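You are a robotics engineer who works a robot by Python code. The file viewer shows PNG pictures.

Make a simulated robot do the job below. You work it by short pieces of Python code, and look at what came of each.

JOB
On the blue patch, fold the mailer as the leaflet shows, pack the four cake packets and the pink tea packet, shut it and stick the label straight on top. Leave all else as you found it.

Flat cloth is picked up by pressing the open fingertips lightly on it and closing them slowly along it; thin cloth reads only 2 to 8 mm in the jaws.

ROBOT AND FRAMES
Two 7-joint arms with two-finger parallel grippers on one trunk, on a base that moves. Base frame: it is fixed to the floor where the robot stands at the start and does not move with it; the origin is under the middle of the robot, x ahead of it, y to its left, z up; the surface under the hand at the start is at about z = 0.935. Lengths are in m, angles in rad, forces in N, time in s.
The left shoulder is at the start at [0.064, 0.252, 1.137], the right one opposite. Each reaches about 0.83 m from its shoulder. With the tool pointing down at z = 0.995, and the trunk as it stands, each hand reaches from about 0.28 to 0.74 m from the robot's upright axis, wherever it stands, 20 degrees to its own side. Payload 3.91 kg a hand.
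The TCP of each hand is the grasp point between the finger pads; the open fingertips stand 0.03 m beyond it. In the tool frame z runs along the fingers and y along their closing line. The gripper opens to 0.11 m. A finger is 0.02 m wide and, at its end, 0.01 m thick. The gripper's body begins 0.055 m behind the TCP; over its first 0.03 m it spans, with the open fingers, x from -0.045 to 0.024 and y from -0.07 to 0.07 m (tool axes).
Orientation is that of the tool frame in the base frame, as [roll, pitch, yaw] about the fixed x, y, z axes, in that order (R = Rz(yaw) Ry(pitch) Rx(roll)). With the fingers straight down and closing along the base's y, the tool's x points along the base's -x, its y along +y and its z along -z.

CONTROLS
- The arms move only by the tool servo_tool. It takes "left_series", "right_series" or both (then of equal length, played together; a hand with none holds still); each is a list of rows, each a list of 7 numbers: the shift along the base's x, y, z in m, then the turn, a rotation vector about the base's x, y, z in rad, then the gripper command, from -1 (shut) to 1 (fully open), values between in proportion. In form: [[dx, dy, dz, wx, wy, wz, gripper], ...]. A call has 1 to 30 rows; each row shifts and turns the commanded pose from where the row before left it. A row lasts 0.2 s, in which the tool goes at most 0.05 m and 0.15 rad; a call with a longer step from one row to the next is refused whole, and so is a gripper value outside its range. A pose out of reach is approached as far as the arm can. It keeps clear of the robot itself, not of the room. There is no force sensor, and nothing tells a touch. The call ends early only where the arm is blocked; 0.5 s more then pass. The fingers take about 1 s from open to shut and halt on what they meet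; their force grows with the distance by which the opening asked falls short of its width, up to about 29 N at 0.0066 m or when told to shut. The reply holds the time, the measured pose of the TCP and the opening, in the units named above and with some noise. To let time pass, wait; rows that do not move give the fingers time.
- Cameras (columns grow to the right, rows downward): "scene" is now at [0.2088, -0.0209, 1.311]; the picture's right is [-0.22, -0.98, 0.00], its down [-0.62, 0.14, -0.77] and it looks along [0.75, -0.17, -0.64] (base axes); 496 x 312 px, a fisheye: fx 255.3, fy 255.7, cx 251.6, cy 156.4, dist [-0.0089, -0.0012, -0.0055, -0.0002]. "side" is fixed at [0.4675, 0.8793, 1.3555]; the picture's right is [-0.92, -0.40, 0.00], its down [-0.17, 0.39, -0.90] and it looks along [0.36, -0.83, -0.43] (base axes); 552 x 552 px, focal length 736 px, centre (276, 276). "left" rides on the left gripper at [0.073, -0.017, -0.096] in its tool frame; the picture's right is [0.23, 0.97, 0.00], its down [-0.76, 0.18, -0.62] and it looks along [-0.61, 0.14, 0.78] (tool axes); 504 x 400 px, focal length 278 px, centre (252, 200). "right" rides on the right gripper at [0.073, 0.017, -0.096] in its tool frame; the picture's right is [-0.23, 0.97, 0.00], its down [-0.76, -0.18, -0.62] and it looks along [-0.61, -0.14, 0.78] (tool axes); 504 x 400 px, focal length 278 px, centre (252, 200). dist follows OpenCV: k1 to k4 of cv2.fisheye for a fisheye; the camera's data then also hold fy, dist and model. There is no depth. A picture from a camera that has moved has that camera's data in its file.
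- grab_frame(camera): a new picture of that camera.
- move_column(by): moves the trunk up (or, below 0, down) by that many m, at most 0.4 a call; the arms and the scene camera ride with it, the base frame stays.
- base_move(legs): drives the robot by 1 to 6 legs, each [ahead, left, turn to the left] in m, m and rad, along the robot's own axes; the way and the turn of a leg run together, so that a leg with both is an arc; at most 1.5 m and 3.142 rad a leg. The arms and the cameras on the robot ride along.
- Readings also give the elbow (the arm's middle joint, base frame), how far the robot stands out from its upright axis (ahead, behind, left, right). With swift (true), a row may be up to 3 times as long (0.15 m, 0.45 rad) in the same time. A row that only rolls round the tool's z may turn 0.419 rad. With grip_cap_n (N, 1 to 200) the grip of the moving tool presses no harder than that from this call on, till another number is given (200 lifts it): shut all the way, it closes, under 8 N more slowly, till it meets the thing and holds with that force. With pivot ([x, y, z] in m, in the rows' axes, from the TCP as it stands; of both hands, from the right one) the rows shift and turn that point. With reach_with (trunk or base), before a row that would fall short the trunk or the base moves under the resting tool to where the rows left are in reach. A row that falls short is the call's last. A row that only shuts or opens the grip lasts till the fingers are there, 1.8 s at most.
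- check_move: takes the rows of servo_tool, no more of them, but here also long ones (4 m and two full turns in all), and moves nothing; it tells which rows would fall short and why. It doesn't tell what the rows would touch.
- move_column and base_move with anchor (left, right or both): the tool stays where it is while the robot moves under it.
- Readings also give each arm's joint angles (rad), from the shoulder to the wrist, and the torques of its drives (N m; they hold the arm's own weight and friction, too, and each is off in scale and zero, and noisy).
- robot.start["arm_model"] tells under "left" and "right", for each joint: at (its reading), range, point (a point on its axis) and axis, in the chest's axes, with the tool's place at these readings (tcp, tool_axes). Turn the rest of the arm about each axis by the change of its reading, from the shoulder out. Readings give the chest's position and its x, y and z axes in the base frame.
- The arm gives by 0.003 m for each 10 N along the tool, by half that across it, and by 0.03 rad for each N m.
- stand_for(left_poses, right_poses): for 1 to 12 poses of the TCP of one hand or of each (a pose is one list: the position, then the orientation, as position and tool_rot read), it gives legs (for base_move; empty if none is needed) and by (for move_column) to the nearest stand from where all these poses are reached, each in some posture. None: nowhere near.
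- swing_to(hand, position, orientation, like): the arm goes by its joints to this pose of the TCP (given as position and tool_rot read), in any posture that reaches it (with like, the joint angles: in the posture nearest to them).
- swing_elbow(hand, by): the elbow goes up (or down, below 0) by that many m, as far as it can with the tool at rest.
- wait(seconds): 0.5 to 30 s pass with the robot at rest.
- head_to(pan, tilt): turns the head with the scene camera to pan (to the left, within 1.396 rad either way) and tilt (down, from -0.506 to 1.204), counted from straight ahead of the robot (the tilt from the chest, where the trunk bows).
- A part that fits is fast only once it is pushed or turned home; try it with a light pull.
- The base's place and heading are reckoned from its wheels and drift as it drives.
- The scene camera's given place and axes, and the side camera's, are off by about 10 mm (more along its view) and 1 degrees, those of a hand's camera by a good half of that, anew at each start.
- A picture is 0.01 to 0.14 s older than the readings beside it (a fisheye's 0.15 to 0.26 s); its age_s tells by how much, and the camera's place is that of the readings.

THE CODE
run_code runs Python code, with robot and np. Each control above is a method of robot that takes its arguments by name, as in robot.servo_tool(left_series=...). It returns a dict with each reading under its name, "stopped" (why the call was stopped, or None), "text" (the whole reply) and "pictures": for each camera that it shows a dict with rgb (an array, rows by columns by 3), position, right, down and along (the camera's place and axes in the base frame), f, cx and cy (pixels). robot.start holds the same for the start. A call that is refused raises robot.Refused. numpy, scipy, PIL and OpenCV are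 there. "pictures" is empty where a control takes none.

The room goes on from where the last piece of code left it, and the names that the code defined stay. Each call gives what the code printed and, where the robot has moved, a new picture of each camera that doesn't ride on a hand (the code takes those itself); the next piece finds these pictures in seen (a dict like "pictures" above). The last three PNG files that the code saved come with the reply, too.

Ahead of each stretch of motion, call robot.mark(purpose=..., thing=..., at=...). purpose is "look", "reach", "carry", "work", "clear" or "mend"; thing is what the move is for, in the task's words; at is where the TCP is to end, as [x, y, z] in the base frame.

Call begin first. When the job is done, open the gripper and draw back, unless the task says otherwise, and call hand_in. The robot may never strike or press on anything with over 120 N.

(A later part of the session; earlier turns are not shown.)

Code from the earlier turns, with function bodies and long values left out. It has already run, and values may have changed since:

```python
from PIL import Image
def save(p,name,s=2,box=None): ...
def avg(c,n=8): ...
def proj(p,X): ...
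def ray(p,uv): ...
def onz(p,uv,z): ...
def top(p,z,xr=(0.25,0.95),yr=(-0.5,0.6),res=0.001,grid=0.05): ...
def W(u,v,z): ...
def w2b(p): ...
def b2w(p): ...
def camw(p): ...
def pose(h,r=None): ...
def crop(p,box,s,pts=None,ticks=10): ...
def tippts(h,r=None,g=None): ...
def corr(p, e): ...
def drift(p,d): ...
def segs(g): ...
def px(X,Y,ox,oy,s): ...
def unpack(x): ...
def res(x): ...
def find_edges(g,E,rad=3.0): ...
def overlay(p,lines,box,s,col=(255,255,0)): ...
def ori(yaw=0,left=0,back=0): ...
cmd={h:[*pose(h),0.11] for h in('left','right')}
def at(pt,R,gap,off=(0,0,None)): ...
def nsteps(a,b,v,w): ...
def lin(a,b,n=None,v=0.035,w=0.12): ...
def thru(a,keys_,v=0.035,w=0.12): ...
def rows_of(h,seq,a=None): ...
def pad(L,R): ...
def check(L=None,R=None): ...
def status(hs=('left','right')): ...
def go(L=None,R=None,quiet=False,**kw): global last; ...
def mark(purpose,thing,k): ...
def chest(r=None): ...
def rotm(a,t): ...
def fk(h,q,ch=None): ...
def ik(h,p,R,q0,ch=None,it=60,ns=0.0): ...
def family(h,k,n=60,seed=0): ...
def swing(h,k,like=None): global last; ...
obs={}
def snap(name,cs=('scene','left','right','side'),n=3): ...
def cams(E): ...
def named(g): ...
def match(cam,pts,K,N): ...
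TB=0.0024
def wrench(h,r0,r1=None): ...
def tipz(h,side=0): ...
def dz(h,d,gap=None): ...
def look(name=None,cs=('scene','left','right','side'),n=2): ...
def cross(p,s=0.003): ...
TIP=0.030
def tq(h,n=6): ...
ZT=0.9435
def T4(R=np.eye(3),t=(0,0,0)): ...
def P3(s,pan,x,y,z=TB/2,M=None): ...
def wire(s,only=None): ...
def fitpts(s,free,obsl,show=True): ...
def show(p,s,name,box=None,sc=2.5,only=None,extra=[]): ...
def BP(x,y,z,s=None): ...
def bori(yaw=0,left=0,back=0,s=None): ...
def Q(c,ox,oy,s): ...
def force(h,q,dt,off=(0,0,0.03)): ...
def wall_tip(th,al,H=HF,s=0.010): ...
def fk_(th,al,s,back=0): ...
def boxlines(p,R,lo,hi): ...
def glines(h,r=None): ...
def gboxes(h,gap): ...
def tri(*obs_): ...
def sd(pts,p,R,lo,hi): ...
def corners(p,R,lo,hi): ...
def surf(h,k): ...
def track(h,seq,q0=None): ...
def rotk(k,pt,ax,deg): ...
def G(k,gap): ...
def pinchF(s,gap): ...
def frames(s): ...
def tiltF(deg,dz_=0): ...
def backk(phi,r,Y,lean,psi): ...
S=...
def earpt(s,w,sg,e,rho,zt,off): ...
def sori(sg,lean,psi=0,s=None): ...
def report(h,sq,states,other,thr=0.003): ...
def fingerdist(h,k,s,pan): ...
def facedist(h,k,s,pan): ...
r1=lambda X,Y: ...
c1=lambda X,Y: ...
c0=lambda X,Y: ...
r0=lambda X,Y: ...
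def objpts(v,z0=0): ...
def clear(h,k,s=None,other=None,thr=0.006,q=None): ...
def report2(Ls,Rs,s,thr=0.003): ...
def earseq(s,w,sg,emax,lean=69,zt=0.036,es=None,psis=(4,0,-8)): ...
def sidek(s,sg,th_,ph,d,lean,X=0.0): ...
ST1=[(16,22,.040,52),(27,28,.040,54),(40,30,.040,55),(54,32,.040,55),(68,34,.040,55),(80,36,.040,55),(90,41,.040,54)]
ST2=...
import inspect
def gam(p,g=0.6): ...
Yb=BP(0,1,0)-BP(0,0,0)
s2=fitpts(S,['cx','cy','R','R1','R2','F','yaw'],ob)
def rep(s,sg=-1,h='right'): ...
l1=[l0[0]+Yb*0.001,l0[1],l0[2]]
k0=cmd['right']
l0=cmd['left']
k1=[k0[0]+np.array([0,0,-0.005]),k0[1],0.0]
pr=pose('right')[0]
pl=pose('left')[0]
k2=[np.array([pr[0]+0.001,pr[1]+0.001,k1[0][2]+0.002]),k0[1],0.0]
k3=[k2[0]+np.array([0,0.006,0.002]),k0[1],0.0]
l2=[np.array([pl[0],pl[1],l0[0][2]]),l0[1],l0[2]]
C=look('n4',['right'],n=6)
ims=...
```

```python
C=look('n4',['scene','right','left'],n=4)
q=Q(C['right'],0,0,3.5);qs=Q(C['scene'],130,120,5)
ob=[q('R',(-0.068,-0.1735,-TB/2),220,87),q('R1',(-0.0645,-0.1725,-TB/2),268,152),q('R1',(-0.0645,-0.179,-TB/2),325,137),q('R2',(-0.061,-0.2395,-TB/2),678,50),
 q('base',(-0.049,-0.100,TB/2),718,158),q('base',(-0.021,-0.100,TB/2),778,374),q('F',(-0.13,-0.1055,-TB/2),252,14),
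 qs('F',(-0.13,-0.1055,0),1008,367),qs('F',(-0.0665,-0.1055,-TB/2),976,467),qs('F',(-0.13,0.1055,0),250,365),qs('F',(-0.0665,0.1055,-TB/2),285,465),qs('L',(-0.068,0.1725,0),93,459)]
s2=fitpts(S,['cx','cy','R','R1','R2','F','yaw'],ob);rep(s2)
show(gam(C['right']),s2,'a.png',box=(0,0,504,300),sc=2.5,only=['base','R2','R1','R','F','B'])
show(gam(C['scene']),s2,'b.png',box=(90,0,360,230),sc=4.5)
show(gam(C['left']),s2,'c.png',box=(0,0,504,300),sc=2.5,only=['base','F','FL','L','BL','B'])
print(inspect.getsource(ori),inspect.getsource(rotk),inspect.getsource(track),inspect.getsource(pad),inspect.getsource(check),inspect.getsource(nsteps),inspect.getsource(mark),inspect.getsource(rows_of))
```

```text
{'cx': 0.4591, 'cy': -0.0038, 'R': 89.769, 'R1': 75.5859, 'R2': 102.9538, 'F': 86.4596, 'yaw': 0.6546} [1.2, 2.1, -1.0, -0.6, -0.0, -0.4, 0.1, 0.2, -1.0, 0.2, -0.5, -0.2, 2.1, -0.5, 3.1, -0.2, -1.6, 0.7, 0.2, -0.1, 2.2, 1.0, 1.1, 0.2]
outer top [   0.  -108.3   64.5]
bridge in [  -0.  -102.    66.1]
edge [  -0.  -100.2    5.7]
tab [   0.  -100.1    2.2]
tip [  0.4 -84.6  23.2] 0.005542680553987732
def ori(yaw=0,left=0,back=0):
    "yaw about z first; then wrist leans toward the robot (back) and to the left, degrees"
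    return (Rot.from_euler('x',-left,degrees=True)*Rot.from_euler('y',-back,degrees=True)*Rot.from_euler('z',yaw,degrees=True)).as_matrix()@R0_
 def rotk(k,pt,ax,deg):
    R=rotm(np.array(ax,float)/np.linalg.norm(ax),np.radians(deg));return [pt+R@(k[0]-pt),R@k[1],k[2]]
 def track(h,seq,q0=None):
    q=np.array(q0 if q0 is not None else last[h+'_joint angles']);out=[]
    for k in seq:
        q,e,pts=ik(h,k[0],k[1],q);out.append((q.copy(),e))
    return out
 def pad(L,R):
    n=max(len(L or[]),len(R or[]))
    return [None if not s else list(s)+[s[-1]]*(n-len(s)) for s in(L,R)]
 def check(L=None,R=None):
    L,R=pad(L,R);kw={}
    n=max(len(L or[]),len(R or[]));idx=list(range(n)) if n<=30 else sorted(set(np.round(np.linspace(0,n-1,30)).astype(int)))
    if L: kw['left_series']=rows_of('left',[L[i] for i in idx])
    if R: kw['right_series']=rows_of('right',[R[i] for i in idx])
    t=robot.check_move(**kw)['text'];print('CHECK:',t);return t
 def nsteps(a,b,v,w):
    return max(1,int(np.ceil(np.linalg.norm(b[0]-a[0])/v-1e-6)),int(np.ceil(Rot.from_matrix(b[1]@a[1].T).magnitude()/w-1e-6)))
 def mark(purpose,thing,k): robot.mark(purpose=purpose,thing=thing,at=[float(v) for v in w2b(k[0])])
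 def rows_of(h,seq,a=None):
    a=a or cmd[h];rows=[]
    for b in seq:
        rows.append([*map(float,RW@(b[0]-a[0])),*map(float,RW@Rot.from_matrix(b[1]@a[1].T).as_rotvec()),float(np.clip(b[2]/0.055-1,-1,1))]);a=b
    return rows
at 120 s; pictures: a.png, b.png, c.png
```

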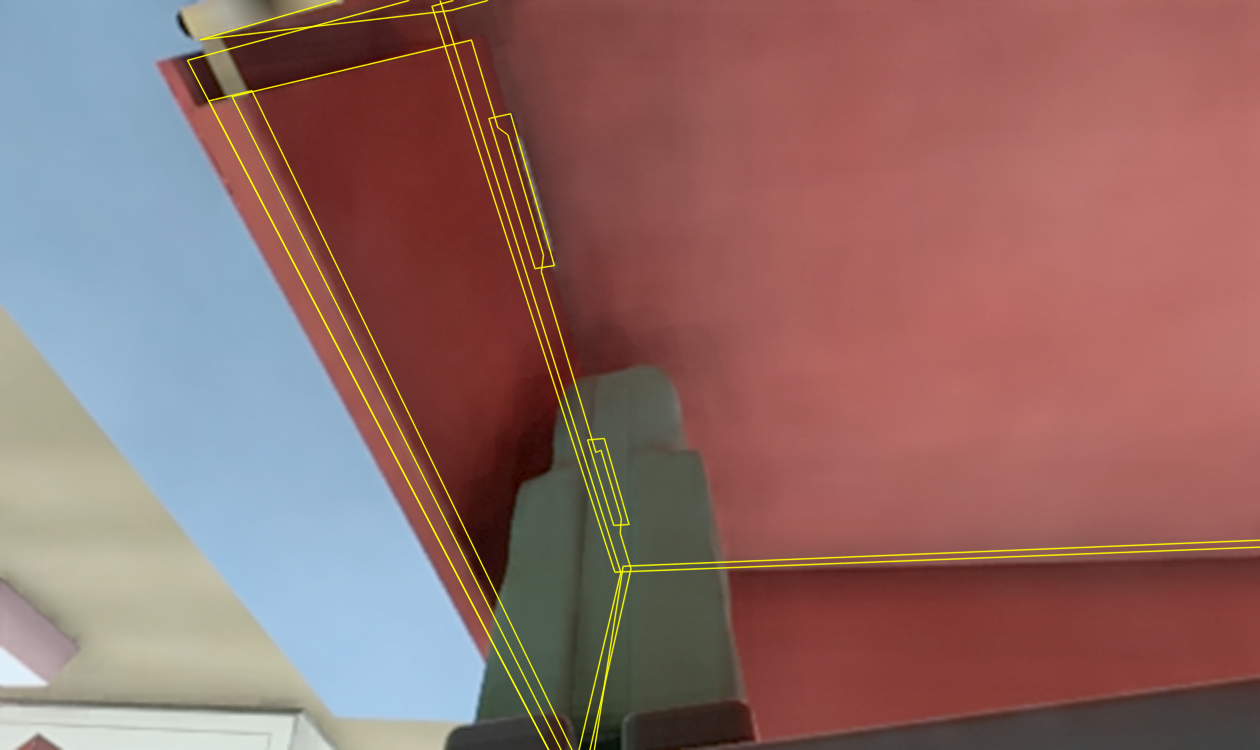

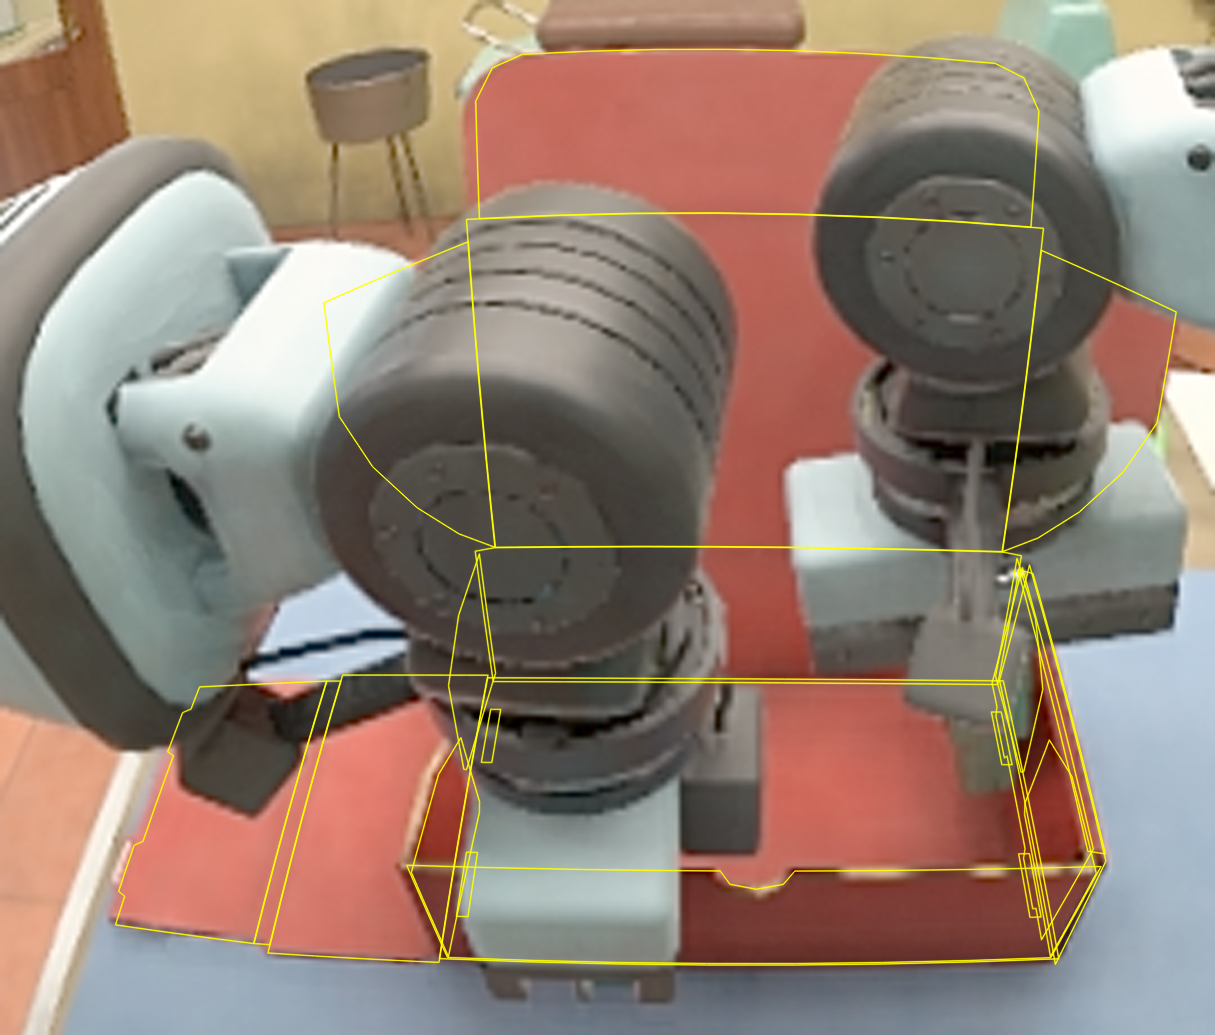

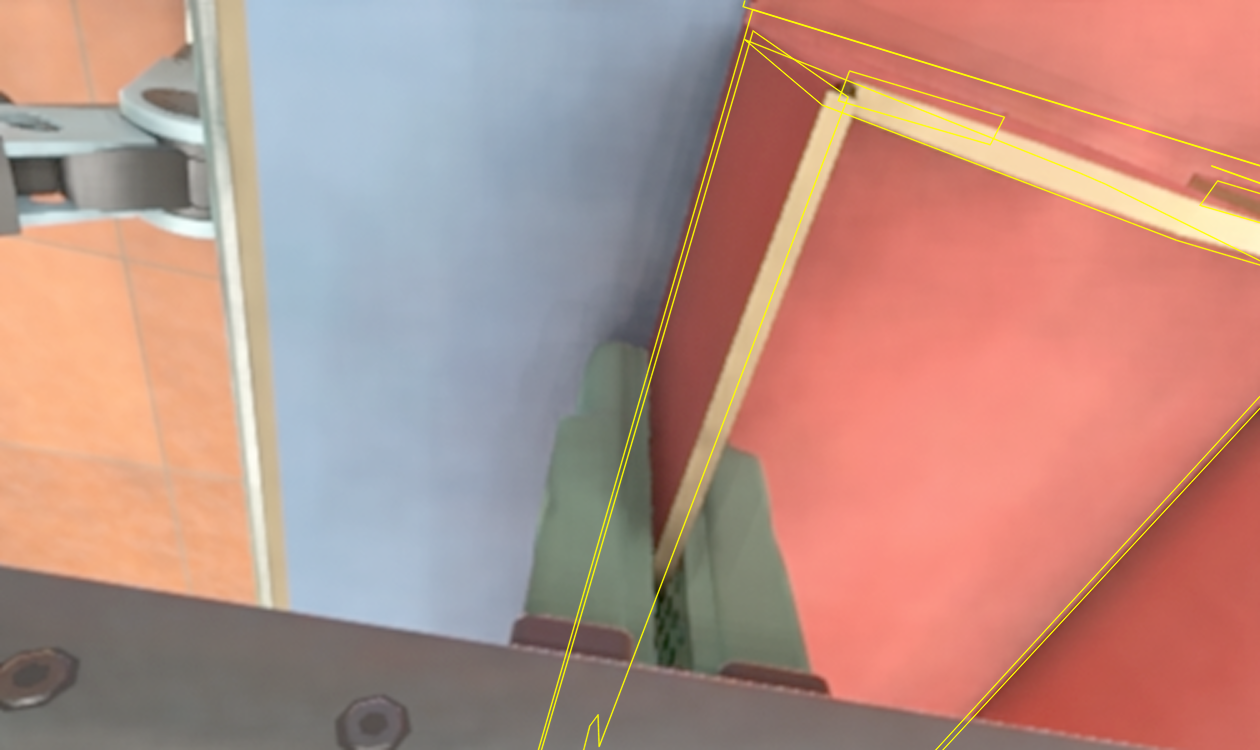

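```python
S.update({k:s2[k] for k in ['cx','cy','R','R1','R2','F','yaw']});S['cy']=-0.0033;S['B']=82
Yb=BP(0,1,0)-BP(0,0,0);Xb=BP(1,0,0)-BP(0,0,0)
r0=cmd['right'];l0=cmd['left']
R1k=at(BP(0,-0.084,0.060),bori(0,-4),0.004);R2k=at(BP(0,-0.094,0.082),bori(0),0.026);R3k=at(BP(0,-0.105,0.075),bori(0),0.036);R4k=at(BP(0,-0.105,0.026),bori(0),0.030)
Rs=thru(r0,[R1k+[2],R2k+[2],R3k+[1],R4k+[3]])
L1k=[l0[0]+[0,0,0.004],l0[1],0.022]
L2k=[l0[0]+[0,0.01,0.078],l0[1],0.022]
L3k=at(BP(-0.04,0.17,0.105),bori(-50,20),0.0)
L4k=at(BP(0,0.262,0.06),bori(-10,44),0.0)
L5k=at(BP(0,0.268,0.030),bori(0,50),0.0)
Ls=thru(l0,[L1k+[2],L2k+[3],L3k,L4k,L5k+[2]],v=0.04,w=0.14)
print(len(Rs),len(Ls))
Lq,Rq=pad(Ls,Rs)
report('right',Rs,[S]*len(Rs),l0)
print()
for k,o,(q_,e) in zip(Lq,Rq,track('left',Lq)):
    print(np.round(k[0]+k[1]@[0,0,TIP]-[S['cx'],S['cy'],ZT],3),np.round(q_,2),'' if e<1e-3 else 'IK %.3f'%e,clear('left',k,S,other=o,q=q_,thr=0.003))
print([ (j['range']) for j in robot.start['arm_model']['left']['joints']] if 'joints' in robot.start['arm_model']['left'] else robot.start['arm_model']['left'].keys())
check(Ls,Rs)
```

```text
8 19
[ 0.001 -0.085  0.041] [ 2.41  0.43 -1.84  1.83  1.86 -1.44  1.3 ]  
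[ 0.001 -0.084  0.06 ] [ 2.41  0.51 -1.79  1.85  1.9  -1.39  1.27]  
[ 0.001 -0.089  0.071] [ 2.43  0.5  -1.79  1.84  1.92 -1.43  1.27]  f-/R1:2 f-/R2:2
[ 0.001 -0.094  0.082] [ 2.46  0.49 -1.79  1.83  1.93 -1.48  1.26]  
[ 0.001 -0.105  0.075] [ 2.45  0.52 -1.8   1.85  1.92 -1.47  1.25]  
[ 0.001 -0.105  0.059] [ 2.43  0.52 -1.81  1.86  1.89 -1.44  1.26]  
[ 0.001 -0.105  0.042] [ 2.4   0.52 -1.83  1.87  1.86 -1.41  1.27]  
[ 0.001 -0.105  0.026] [ 2.38  0.52 -1.85  1.88  1.83 -1.39  1.28]  

[-0.069  0.045  0.005] [ 2.03  0.38 -1.49  2.05  1.56 -1.65  0.12]  f+/base:3 f+/F:3
[-0.069  0.045  0.007] [ 2.03  0.38 -1.49  2.05  1.57 -1.65  0.12]  
[-0.069  0.048  0.032] [ 2.07  0.39 -1.45  2.05  1.63 -1.68  0.11]  
[-0.069  0.051  0.056] [ 2.11  0.39 -1.41  2.04  1.68 -1.71  0.11]  
[-0.069  0.055  0.081] [ 2.15  0.4  -1.37  2.02  1.74 -1.74  0.1 ]  
[-0.065  0.074  0.085] [ 2.13  0.49 -1.34  2.05  1.76 -1.72  0.15]  
[-0.061  0.093  0.089] [ 2.11  0.58 -1.32  2.07  1.78 -1.69  0.2 ]  
[-0.056  0.112  0.092] [ 2.1   0.67 -1.29  2.08  1.81 -1.66  0.25]  
[-0.052  0.131  0.097] [ 2.08  0.75 -1.26  2.09  1.83 -1.62  0.29]  
[-0.047  0.15   0.101] [ 2.06  0.84 -1.24  2.1   1.86 -1.59  0.33]  
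[-0.042  0.17   0.105] [ 2.04  0.93 -1.21  2.1   1.89 -1.55  0.36]  
[-0.036  0.185  0.097] [ 1.99  0.99 -1.2   2.07  1.92 -1.51  0.37]  
[-0.03   0.2    0.089] [ 1.95  1.06 -1.2   2.04  1.96 -1.46  0.38]  
[-0.024  0.215  0.082] [ 1.9   1.12 -1.19  2.01  2.   -1.41  0.39]  
[-0.017  0.231  0.075] [ 1.85  1.17 -1.19  1.97  2.05 -1.36  0.39]  
[-0.01   0.246  0.067] [ 1.81  1.22 -1.19  1.93  2.11 -1.31  0.39]  
[-0.003  0.262  0.06 ] [ 1.77  1.26 -1.2   1.89  2.17 -1.27  0.39]  
[-0.003  0.265  0.045] [ 1.72  1.28 -1.21  1.87  2.21 -1.22  0.4 ]  
[-0.003  0.268  0.03 ] [ 1.67  1.3  -1.23  1.85  2.26 -1.17  0.39]  
dict_keys(['at', 'range', 'point', 'axis', 'slides', 'tcp', 'tool_axes'])
CHECK: every row is in reach
at 120 s; pictures: scene, side
```

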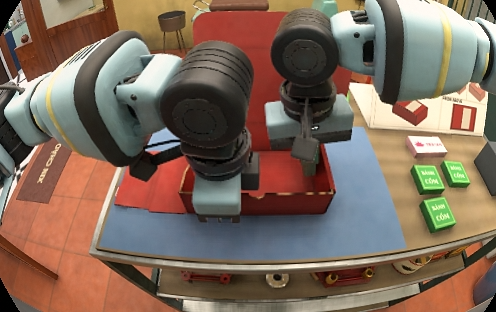

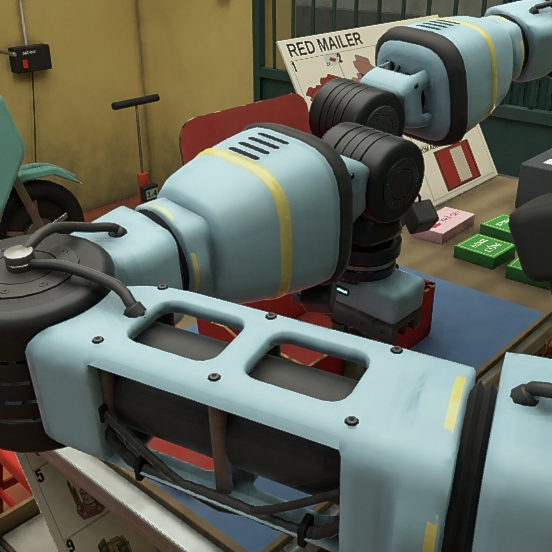

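```python
R1k=at(BP(0,-0.082,0.066),bori(0,-4),0.004);R2k=at(BP(0,-0.092,0.086),bori(0),0.026);R3k=at(BP(0,-0.1045,0.078),bori(0),0.036);R4k=at(BP(0,-0.1045,0.026),bori(0),0.028)
Rs=thru(r0,[R1k+[2],R2k+[2],R3k+[2],R4k+[3]]);Rs+=[G(R4k,0.014),G(R4k,0.0)]
Ls=thru(l0,[L1k+[2],L2k+[3],L3k,L4k,L5k+[2]],v=0.04,w=0.14)
Ls=[l0]*2+Ls
mark('reach','left side panel of the mailer',L5k)
go(Ls,Rs)
C=look('n5',['scene','right','left','side'],n=3)
show(gam(C['right']),S,'a.png',box=(0,0,504,300),sc=2.5,only=['base','R2','R1','R','F','B'])
show(gam(C['scene']),S,'b.png',box=(60,0,360,230),sc=4)
show(gam(C['left']),S,'c.png',box=(0,0,504,300),sc=2.5)
```

```text
t 124.4
left p [0.4571 0.2878 0.9917] err mm [ 1.3  0.1 -1.1] rot [ 0.001 -0.002  0.   ] gap 0.0 q [1.649, 1.295, -1.199, 1.855, 2.255, -1.178, 0.401] tq [12.79, 5.1, 8.77, 1.9, 0.41, 0.25, 0.16]
right p [ 0.4603 -0.108   0.9988] err mm [-0.1 -0.2 -0.7] rot [0.003 0.003 0.003] gap 0.0088 q [2.374, 0.522, -1.841, 1.883, 1.829, -1.395, 1.281] tq [15.89, -0.51, 7.98, -2.59, 0.01, 0.09, 0.04]
at 124 s; pictures: scene, side, a.png, b.png, c.png
```

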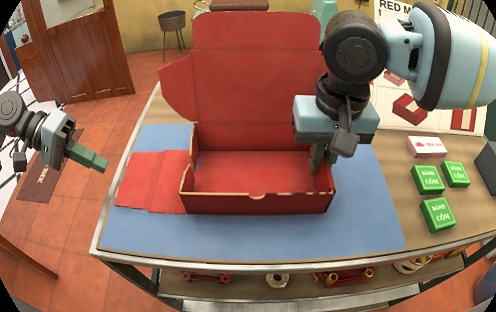

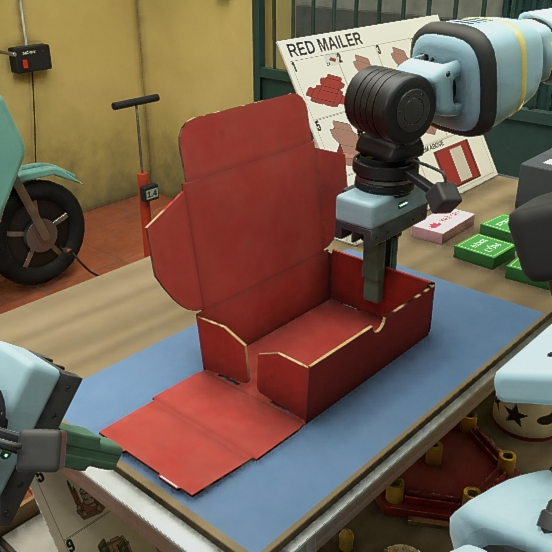

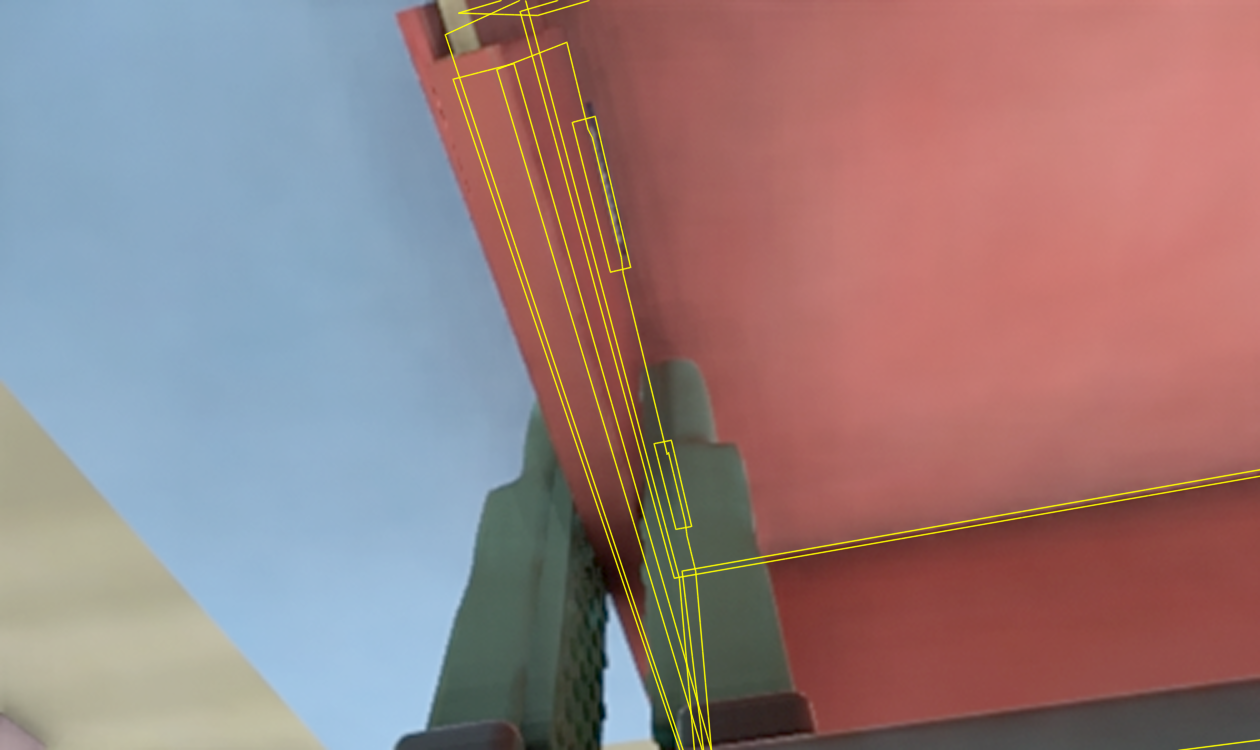

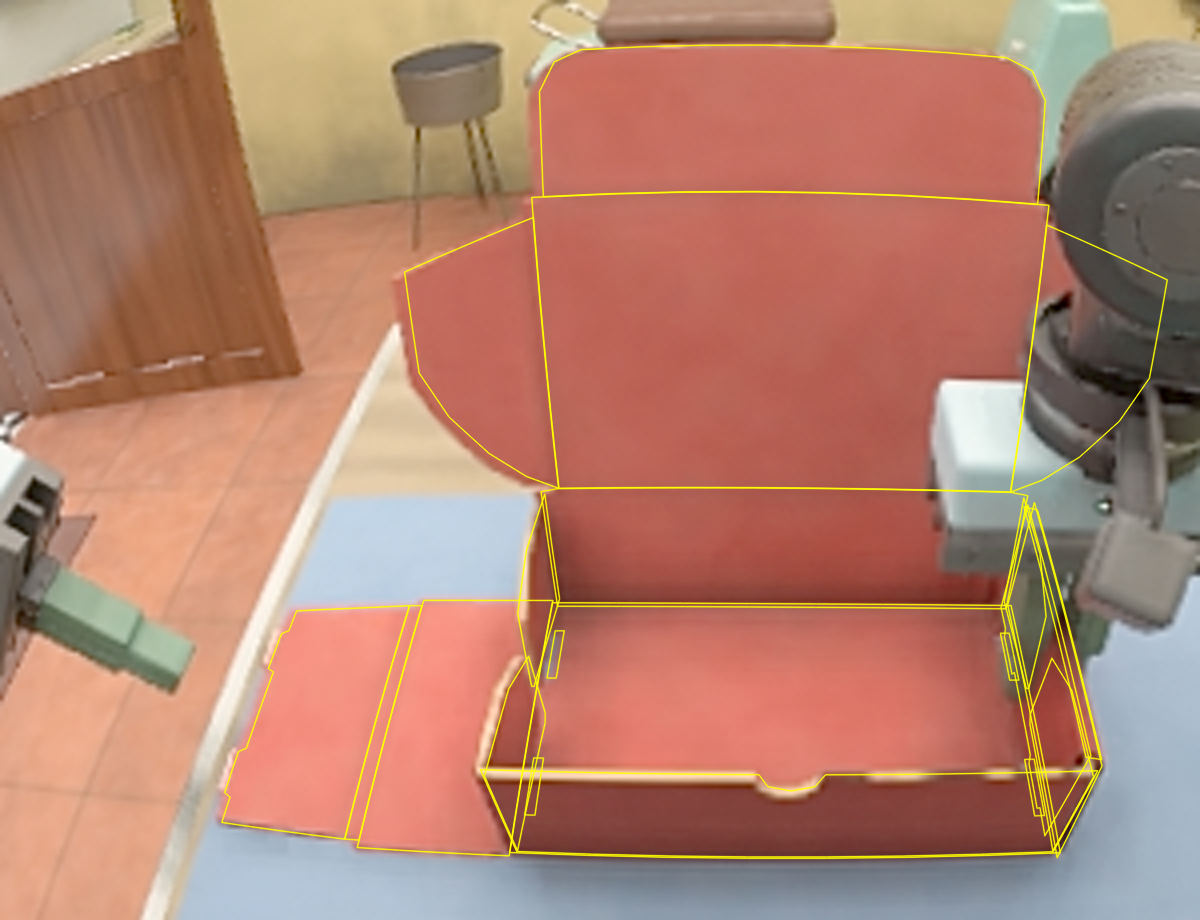

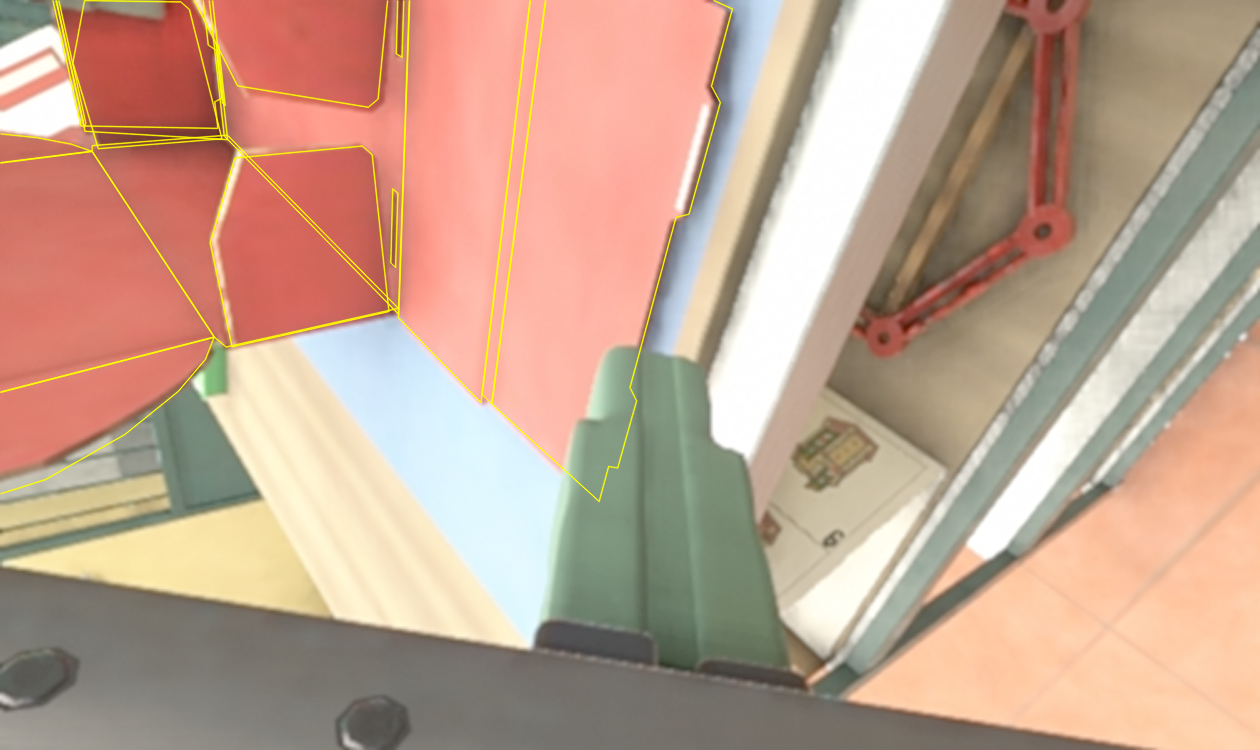

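```python
S['cx']=0.4585;S['F']=86.5
Rh=[cmd['right'][0]+[0,0,-0.002],cmd['right'][1],0.0]
piv=BP(0,-0.109,0)
def rolled(s,a): return dict(s,roll=a,dz=109*np.sin(np.radians(a)))
rolls=[3,6,9,9,9,9,6,3,0]
U1=at(BP(0,0.248,0.018),bori(0,50),0.0);U2=at(BP(0,0.220,0.017),bori(0,50),0.0)
f1=[sidek(S,1,*a) for a in ST1];f2=[sidek(S,1,*a) for a in ST2]
l0=cmd['left']
Ls=[l0]*2+lin(l0,U1,2)+lin(U1,U2,2)+lin(U2,f1[0][0],3)
Rs=[rotk(Rh,piv,Xb,a) for a in rolls]
sts=[rolled(S,a) for a in rolls]
report('left',Ls+[k for k,s in f1[1:]+f2],sts+[s for k,s in f1[1:]+f2],Rh)
report('right',Rs,sts,None)
```

```text
[-0.002  0.268  0.03 ] [ 1.65  1.29 -1.2   1.85  2.26 -1.18  0.4 ]  
[-0.002  0.268  0.03 ] [ 1.65  1.29 -1.2   1.85  2.26 -1.18  0.4 ]  
[-0.003  0.258  0.024] [ 1.64  1.28 -1.21  1.87  2.24 -1.15  0.41]  
[-0.003  0.248  0.018] [ 1.63  1.26 -1.22  1.89  2.22 -1.12  0.43]  
[-0.003  0.234  0.018] [ 1.64  1.24 -1.22  1.91  2.2  -1.1   0.47]  
[-0.003  0.22   0.017] [ 1.64  1.22 -1.23  1.92  2.17 -1.08  0.51]  F-/L2:2
[-0.002  0.218  0.024] [ 1.65  1.22 -1.22  1.93  2.19 -1.08  0.51]  f+/L2:-3 f-/L2:-5
[-0.002  0.216  0.031] [ 1.66  1.22 -1.22  1.93  2.2  -1.08  0.52]  
[-0.002  0.214  0.038] [ 1.66  1.22 -1.21  1.93  2.21 -1.08  0.52]  
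[-0.002  0.201  0.062] [ 1.69  1.2  -1.19  1.94  2.24 -1.08  0.57]  f-/L2:-0
[-0.002  0.182  0.083] [ 1.73  1.17 -1.18  1.96  2.23 -1.07  0.64]  f-/L2:-1
[-0.002  0.157  0.099] [ 1.78  1.11 -1.18  1.98  2.2  -1.05  0.74]  f-/L2:0
[-0.001  0.128  0.107] [ 1.81  1.05 -1.19  2.    2.15 -1.02  0.83]  f+/L2:3 f-/L2:-0
[-0.001  0.103  0.108] [ 1.83  0.99 -1.21  2.    2.1  -0.99  0.89]  f+/L2:1 f-/L2:-0
[-0.001  0.081  0.103] [ 1.85  0.93 -1.24  2.01  2.04 -0.96  0.96]  f+/L2:-0 f-/L2:1
[-0.001  0.071  0.095] [ 1.87  0.9  -1.27  2.01  2.   -0.96  1.  ]  f+/L2:-1 f-/L2:3
[-0.001  0.064  0.086] [ 1.9   0.86 -1.31  2.    1.94 -1.    1.07]  f+/L2:-0
[-0.001  0.06   0.074] [ 1.95  0.8  -1.36  1.99  1.87 -1.06  1.14]  f+/L2:-2
[-0.001  0.058  0.063] [ 2.01  0.75 -1.41  1.97  1.82 -1.14  1.21]  f+/L2:-0
[-0.001  0.06   0.051] [ 2.06  0.68 -1.46  1.95  1.78 -1.23  1.27]  f+/L2:-1
[-0.001  0.064  0.041] [ 2.11  0.62 -1.51  1.92  1.75 -1.32  1.32]  f+/L2:-1
[-0.001  0.07   0.032] [ 2.15  0.54 -1.57  1.89  1.73 -1.43  1.36]  f+/L2:-0
[-0.001  0.077  0.026] [ 2.19  0.47 -1.62  1.85  1.72 -1.52  1.39]  f+/L2:-0 F+/L2:2
[-0.001  0.083  0.021] [ 2.21  0.41 -1.66  1.81  1.71 -1.6   1.41]  f+/L2:-1 F+/L2:1
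[-0.001  0.088  0.018] [ 2.22  0.36 -1.7   1.79  1.71 -1.65  1.42]  f+/FL:2 f+/L2:-0 F+/FL:2 F+/L2:1
[-0.001  0.092  0.015] [ 2.23  0.35 -1.71  1.78  1.71 -1.67  1.42]  f+/FL:-1 f+/L2:0 F+/FL:-1 F+/L1:3 F+/L2:-0
[ 0.002 -0.106  0.024] [ 2.36  0.56 -1.83  1.9   1.82 -1.36  1.27]  f+/FR:-2 f+/BR:-2 f+/R:2 f+/R2:-5 f-/FR:-1 f-/BR:-1 f-/R:-5 f-/R2:2 F+/FR:1 F+/BR:-2 F+/R:2 F+/R1:-4 F+/R2:-4 F-/FR:1 F-/BR:-1 F-/R:-5 F-/R1:-5 F-/R2:2
[ 0.002 -0.107  0.024] [ 2.34  0.6  -1.82  1.92  1.83 -1.32  1.25]  f+/FR:-2 f+/BR:-2 f+/R:2 f+/R2:-5 f-/FR:-0 f-/BR:-0 f-/R:-4 f-/R2:2 F+/FR:1 F+/BR:-2 F+/R:2 F+/R1:-4 F+/R2:-5 F-/FR:1 F-/BR:-0 F-/R:-4 F-/R1:-4 F-/R2:2
[ 0.002 -0.108  0.024] [ 2.33  0.64 -1.81  1.93  1.83 -1.29  1.22]  f+/FR:-3 f+/BR:-3 f+/R:1 f+/R2:-6 f-/FR:0 f-/BR:0 f-/R:-3 F+/FR:1 F+/BR:-2 F+/R:1 F+/R1:-5 F+/R2:-5 F-/FR:1 F-/BR:0 F-/R:-3 F-/R1:-3 F-/R2:3
[ 0.002 -0.108  0.024] [ 2.33  0.64 -1.81  1.93  1.83 -1.29  1.22]  f+/FR:-3 f+/BR:-3 f+/R:1 f+/R2:-6 f-/FR:0 f-/BR:0 f-/R:-3 F+/FR:1 F+/BR:-2 F+/R:1 F+/R1:-5 F+/R2:-5 F-/FR:1 F-/BR:0 F-/R:-3 F-/R1:-3 F-/R2:3
[ 0.002 -0.108  0.024] [ 2.33  0.64 -1.81  1.93  1.83 -1.29  1.22]  f+/FR:-3 f+/BR:-3 f+/R:1 f+/R2:-6 f-/FR:0 f-/BR:0 f-/R:-3 F+/FR:1 F+/BR:-2 F+/R:1 F+/R1:-5 F+/R2:-5 F-/FR:1 F-/BR:0 F-/R:-3 F-/R1:-3 F-/R2:3
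[ 0.002 -0.108  0.024] [ 2.33  0.64 -1.81  1.93  1.83 -1.29  1.22]  f+/FR:-3 f+/BR:-3 f+/R:1 f+/R2:-6 f-/FR:0 f-/BR:0 f-/R:-3 F+/FR:1 F+/BR:-2 F+/R:1 F+/R1:-5 F+/R2:-5 F-/FR:1 F-/BR:0 F-/R:-3 F-/R1:-3 F-/R2:3
[ 0.002 -0.107  0.024] [ 2.34  0.6  -1.82  1.92  1.83 -1.32  1.25]  f+/FR:-2 f+/BR:-2 f+/R:2 f+/R2:-5 f-/FR:-0 f-/BR:-0 f-/R:-4 f-/R2:2 F+/FR:1 F+/BR:-2 F+/R:2 F+/R1:-4 F+/R2:-5 F-/FR:1 F-/BR:-0 F-/R:-4 F-/R1:-4 F-/R2:2
[ 0.002 -0.106  0.024] [ 2.36  0.56 -1.83  1.9   1.82 -1.36  1.27]  f+/FR:-2 f+/BR:-2 f+/R:2 f+/R2:-5 f-/FR:-1 f-/BR:-1 f-/R:-5 f-/R2:2 F+/FR:1 F+/BR:-2 F+/R:2 F+/R1:-4 F+/R2:-4 F-/FR:1 F-/BR:-1 F-/R:-5 F-/R1:-5 F-/R2:2
[ 0.002 -0.104  0.024] [ 2.37  0.52 -1.85  1.88  1.82 -1.39  1.29]  f+/FR:-1 f+/BR:-1 f+/R:2 f+/R2:-5 f-/FR:-1 f-/BR:-1 f-/R:-5 f-/R2:2 F+/FR:1 F+/BR:-1 F+/R:3 F+/R1:-4 F+/R2:-4 F-/FR:1 F-/BR:-1 F-/R:-5 F-/R1:-5 F-/R2:1
at 124 s; pictures: none, as the robot has not moved
```

```python
mark('reach','left side panel of the mailer',U2)
go(Ls[:6],Rs[:6])
C=look('n6',['scene','left'],n=2)
show(gam(C['scene']),rolled(S,9),'b.png',box=(60,0,360,230),sc=4)
show(gam(C['left']),rolled(S,9),'c.png',box=(0,0,504,300),sc=2.5)
```

```text
t 125.9
left p [0.4561 0.2391 0.9796] err mm [ 0.4 -0.5 -0.2] rot [ 0.006 -0.001  0.001] gap 0.0 q [1.653, 1.22, -1.246, 1.925, 2.171, -1.072, 0.506] tq [12.55, 5.19, 8.56, 2.57, 0.44, 0.49, 0.15]
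right p [ 0.4603 -0.1153  0.9993] err mm [-0.1  1.   1.8] rot [-0.001  0.001  0.004] gap 0.0088 q [2.339, 0.634, -1.822, 1.929, 1.84, -1.279, 1.222] tq [14.51, -0.86, 6.83, -1.93, 0.12, -0.06, 0.02]
at 126 s; pictures: scene, side, b.png, c.png
```

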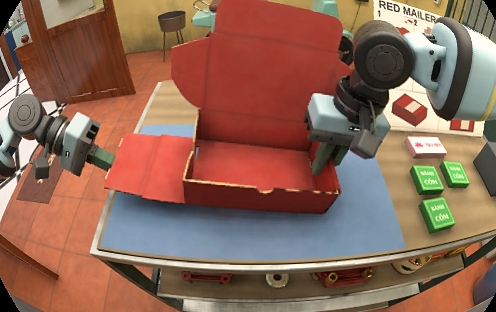

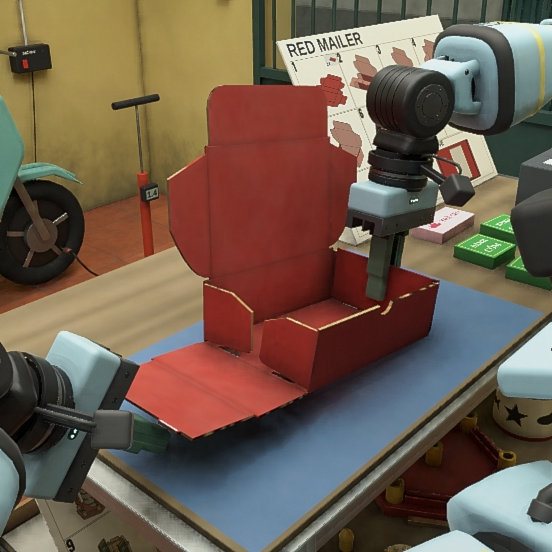

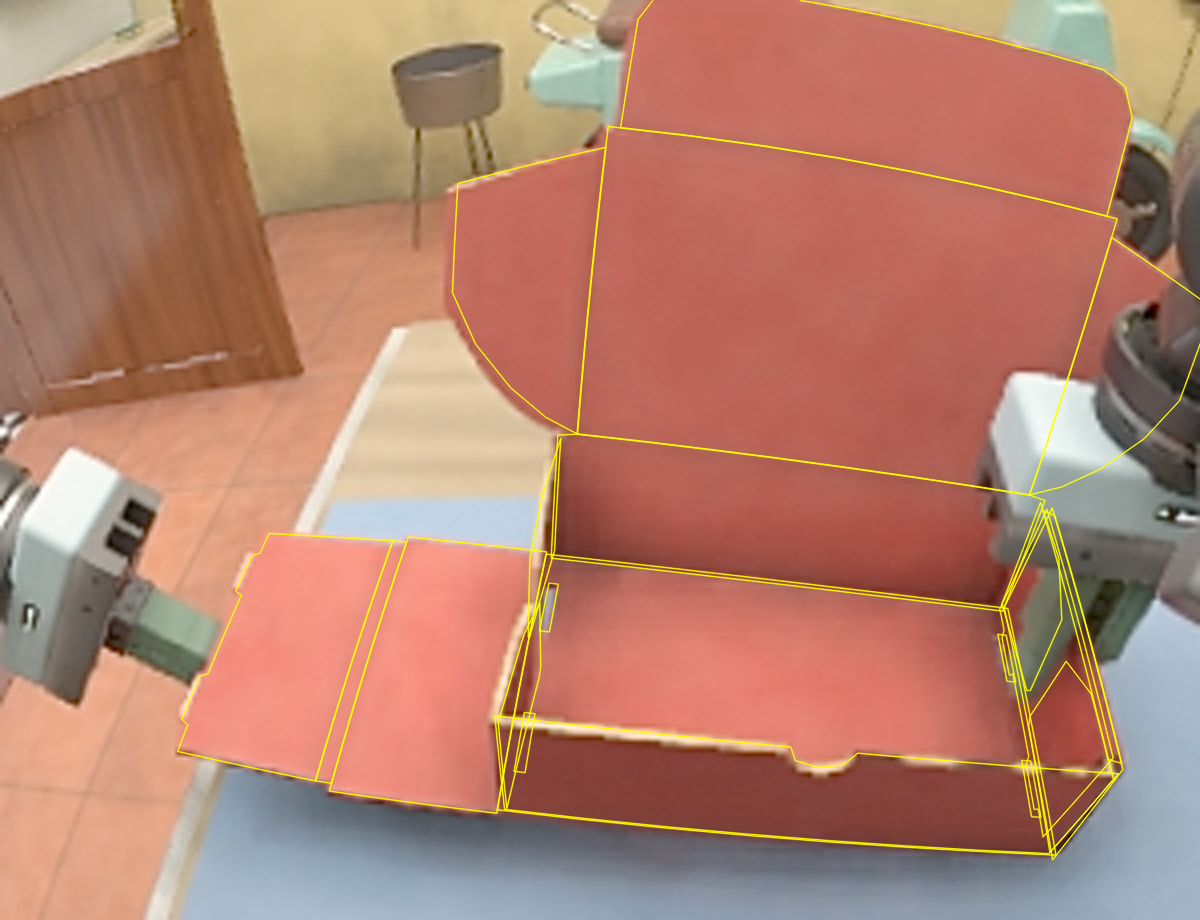

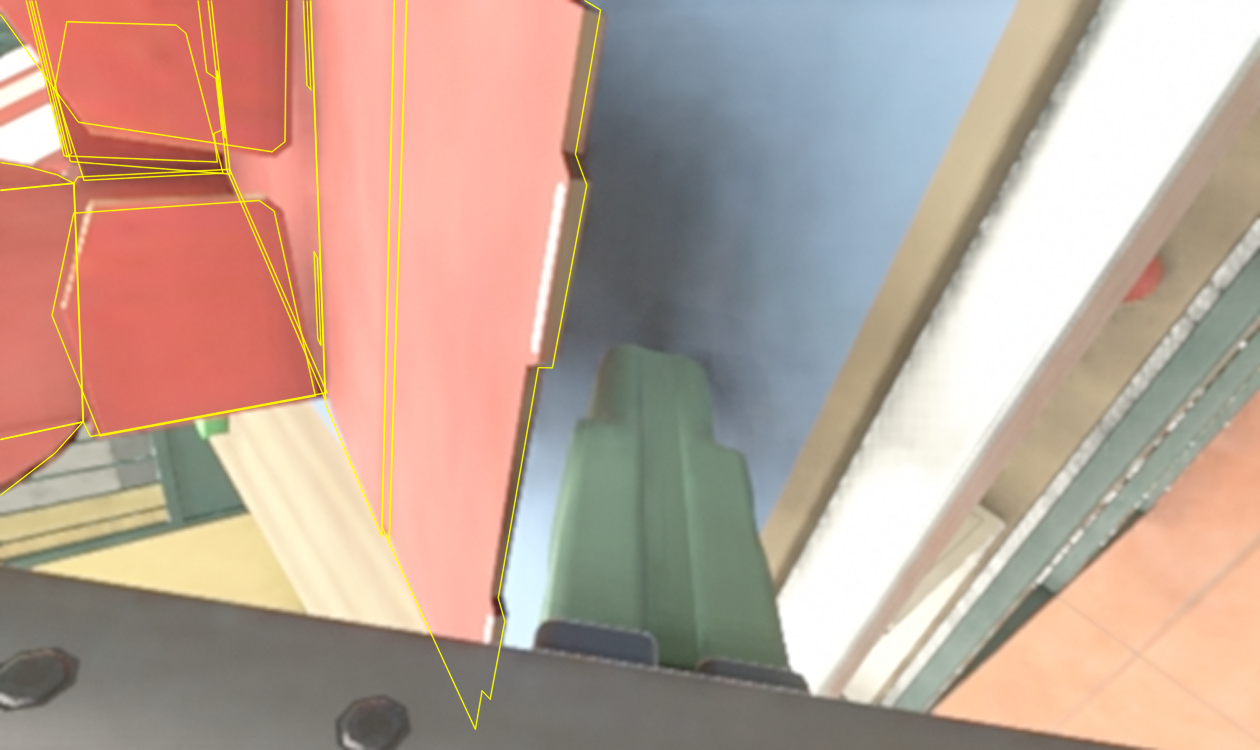

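```python
La=Ls[6:]+thru(f1[0][0],[k for k,s in f1[1:]],v=0.02,w=0.1)
Rh2=[Rh[0]+[0,0,-0.001],Rh[1],0.0]
Ra=Rs[6:-1]+[Rh2]
mark('work','left side wall of the mailer',f1[-1][0])
go(La,Ra)
C=look('n7',['scene','left','side'],n=2)
show(gam(C['scene']),f1[-1][1],'b.png',box=(60,0,360,230),sc=4)
show(gam(C['left']),f1[-1][1],'c.png',box=(0,0,504,300),sc=2.5)
show(gam(C['side']),f1[-1][1],'a.png',box=(100,200,450,500),sc=3)
```

```text
t 129.3
left p [0.4581 0.1047 1.0649] err mm [0.8 2.9 0.6] rot [ 0.005  0.    -0.001] gap 0.0 q [1.871, 0.93, -1.232, 2.007, 2.049, -0.979, 0.974] tq [16.06, 0.24, 8.35, 1.96, 0.38, 1.04, 0.21]
right p [ 0.4598 -0.1073  1.0006] err mm [-0.5  0.5  4.1] rot [0.005 0.    0.001] gap 0.0088 q [2.4, 0.527, -1.843, 1.885, 1.845, -1.393, 1.281] tq [14.07, -1.88, 6.44, -2.25, 0.1, 0.28, 0.13]
at 129 s; pictures: scene, side, b.png, c.png, a.png
```

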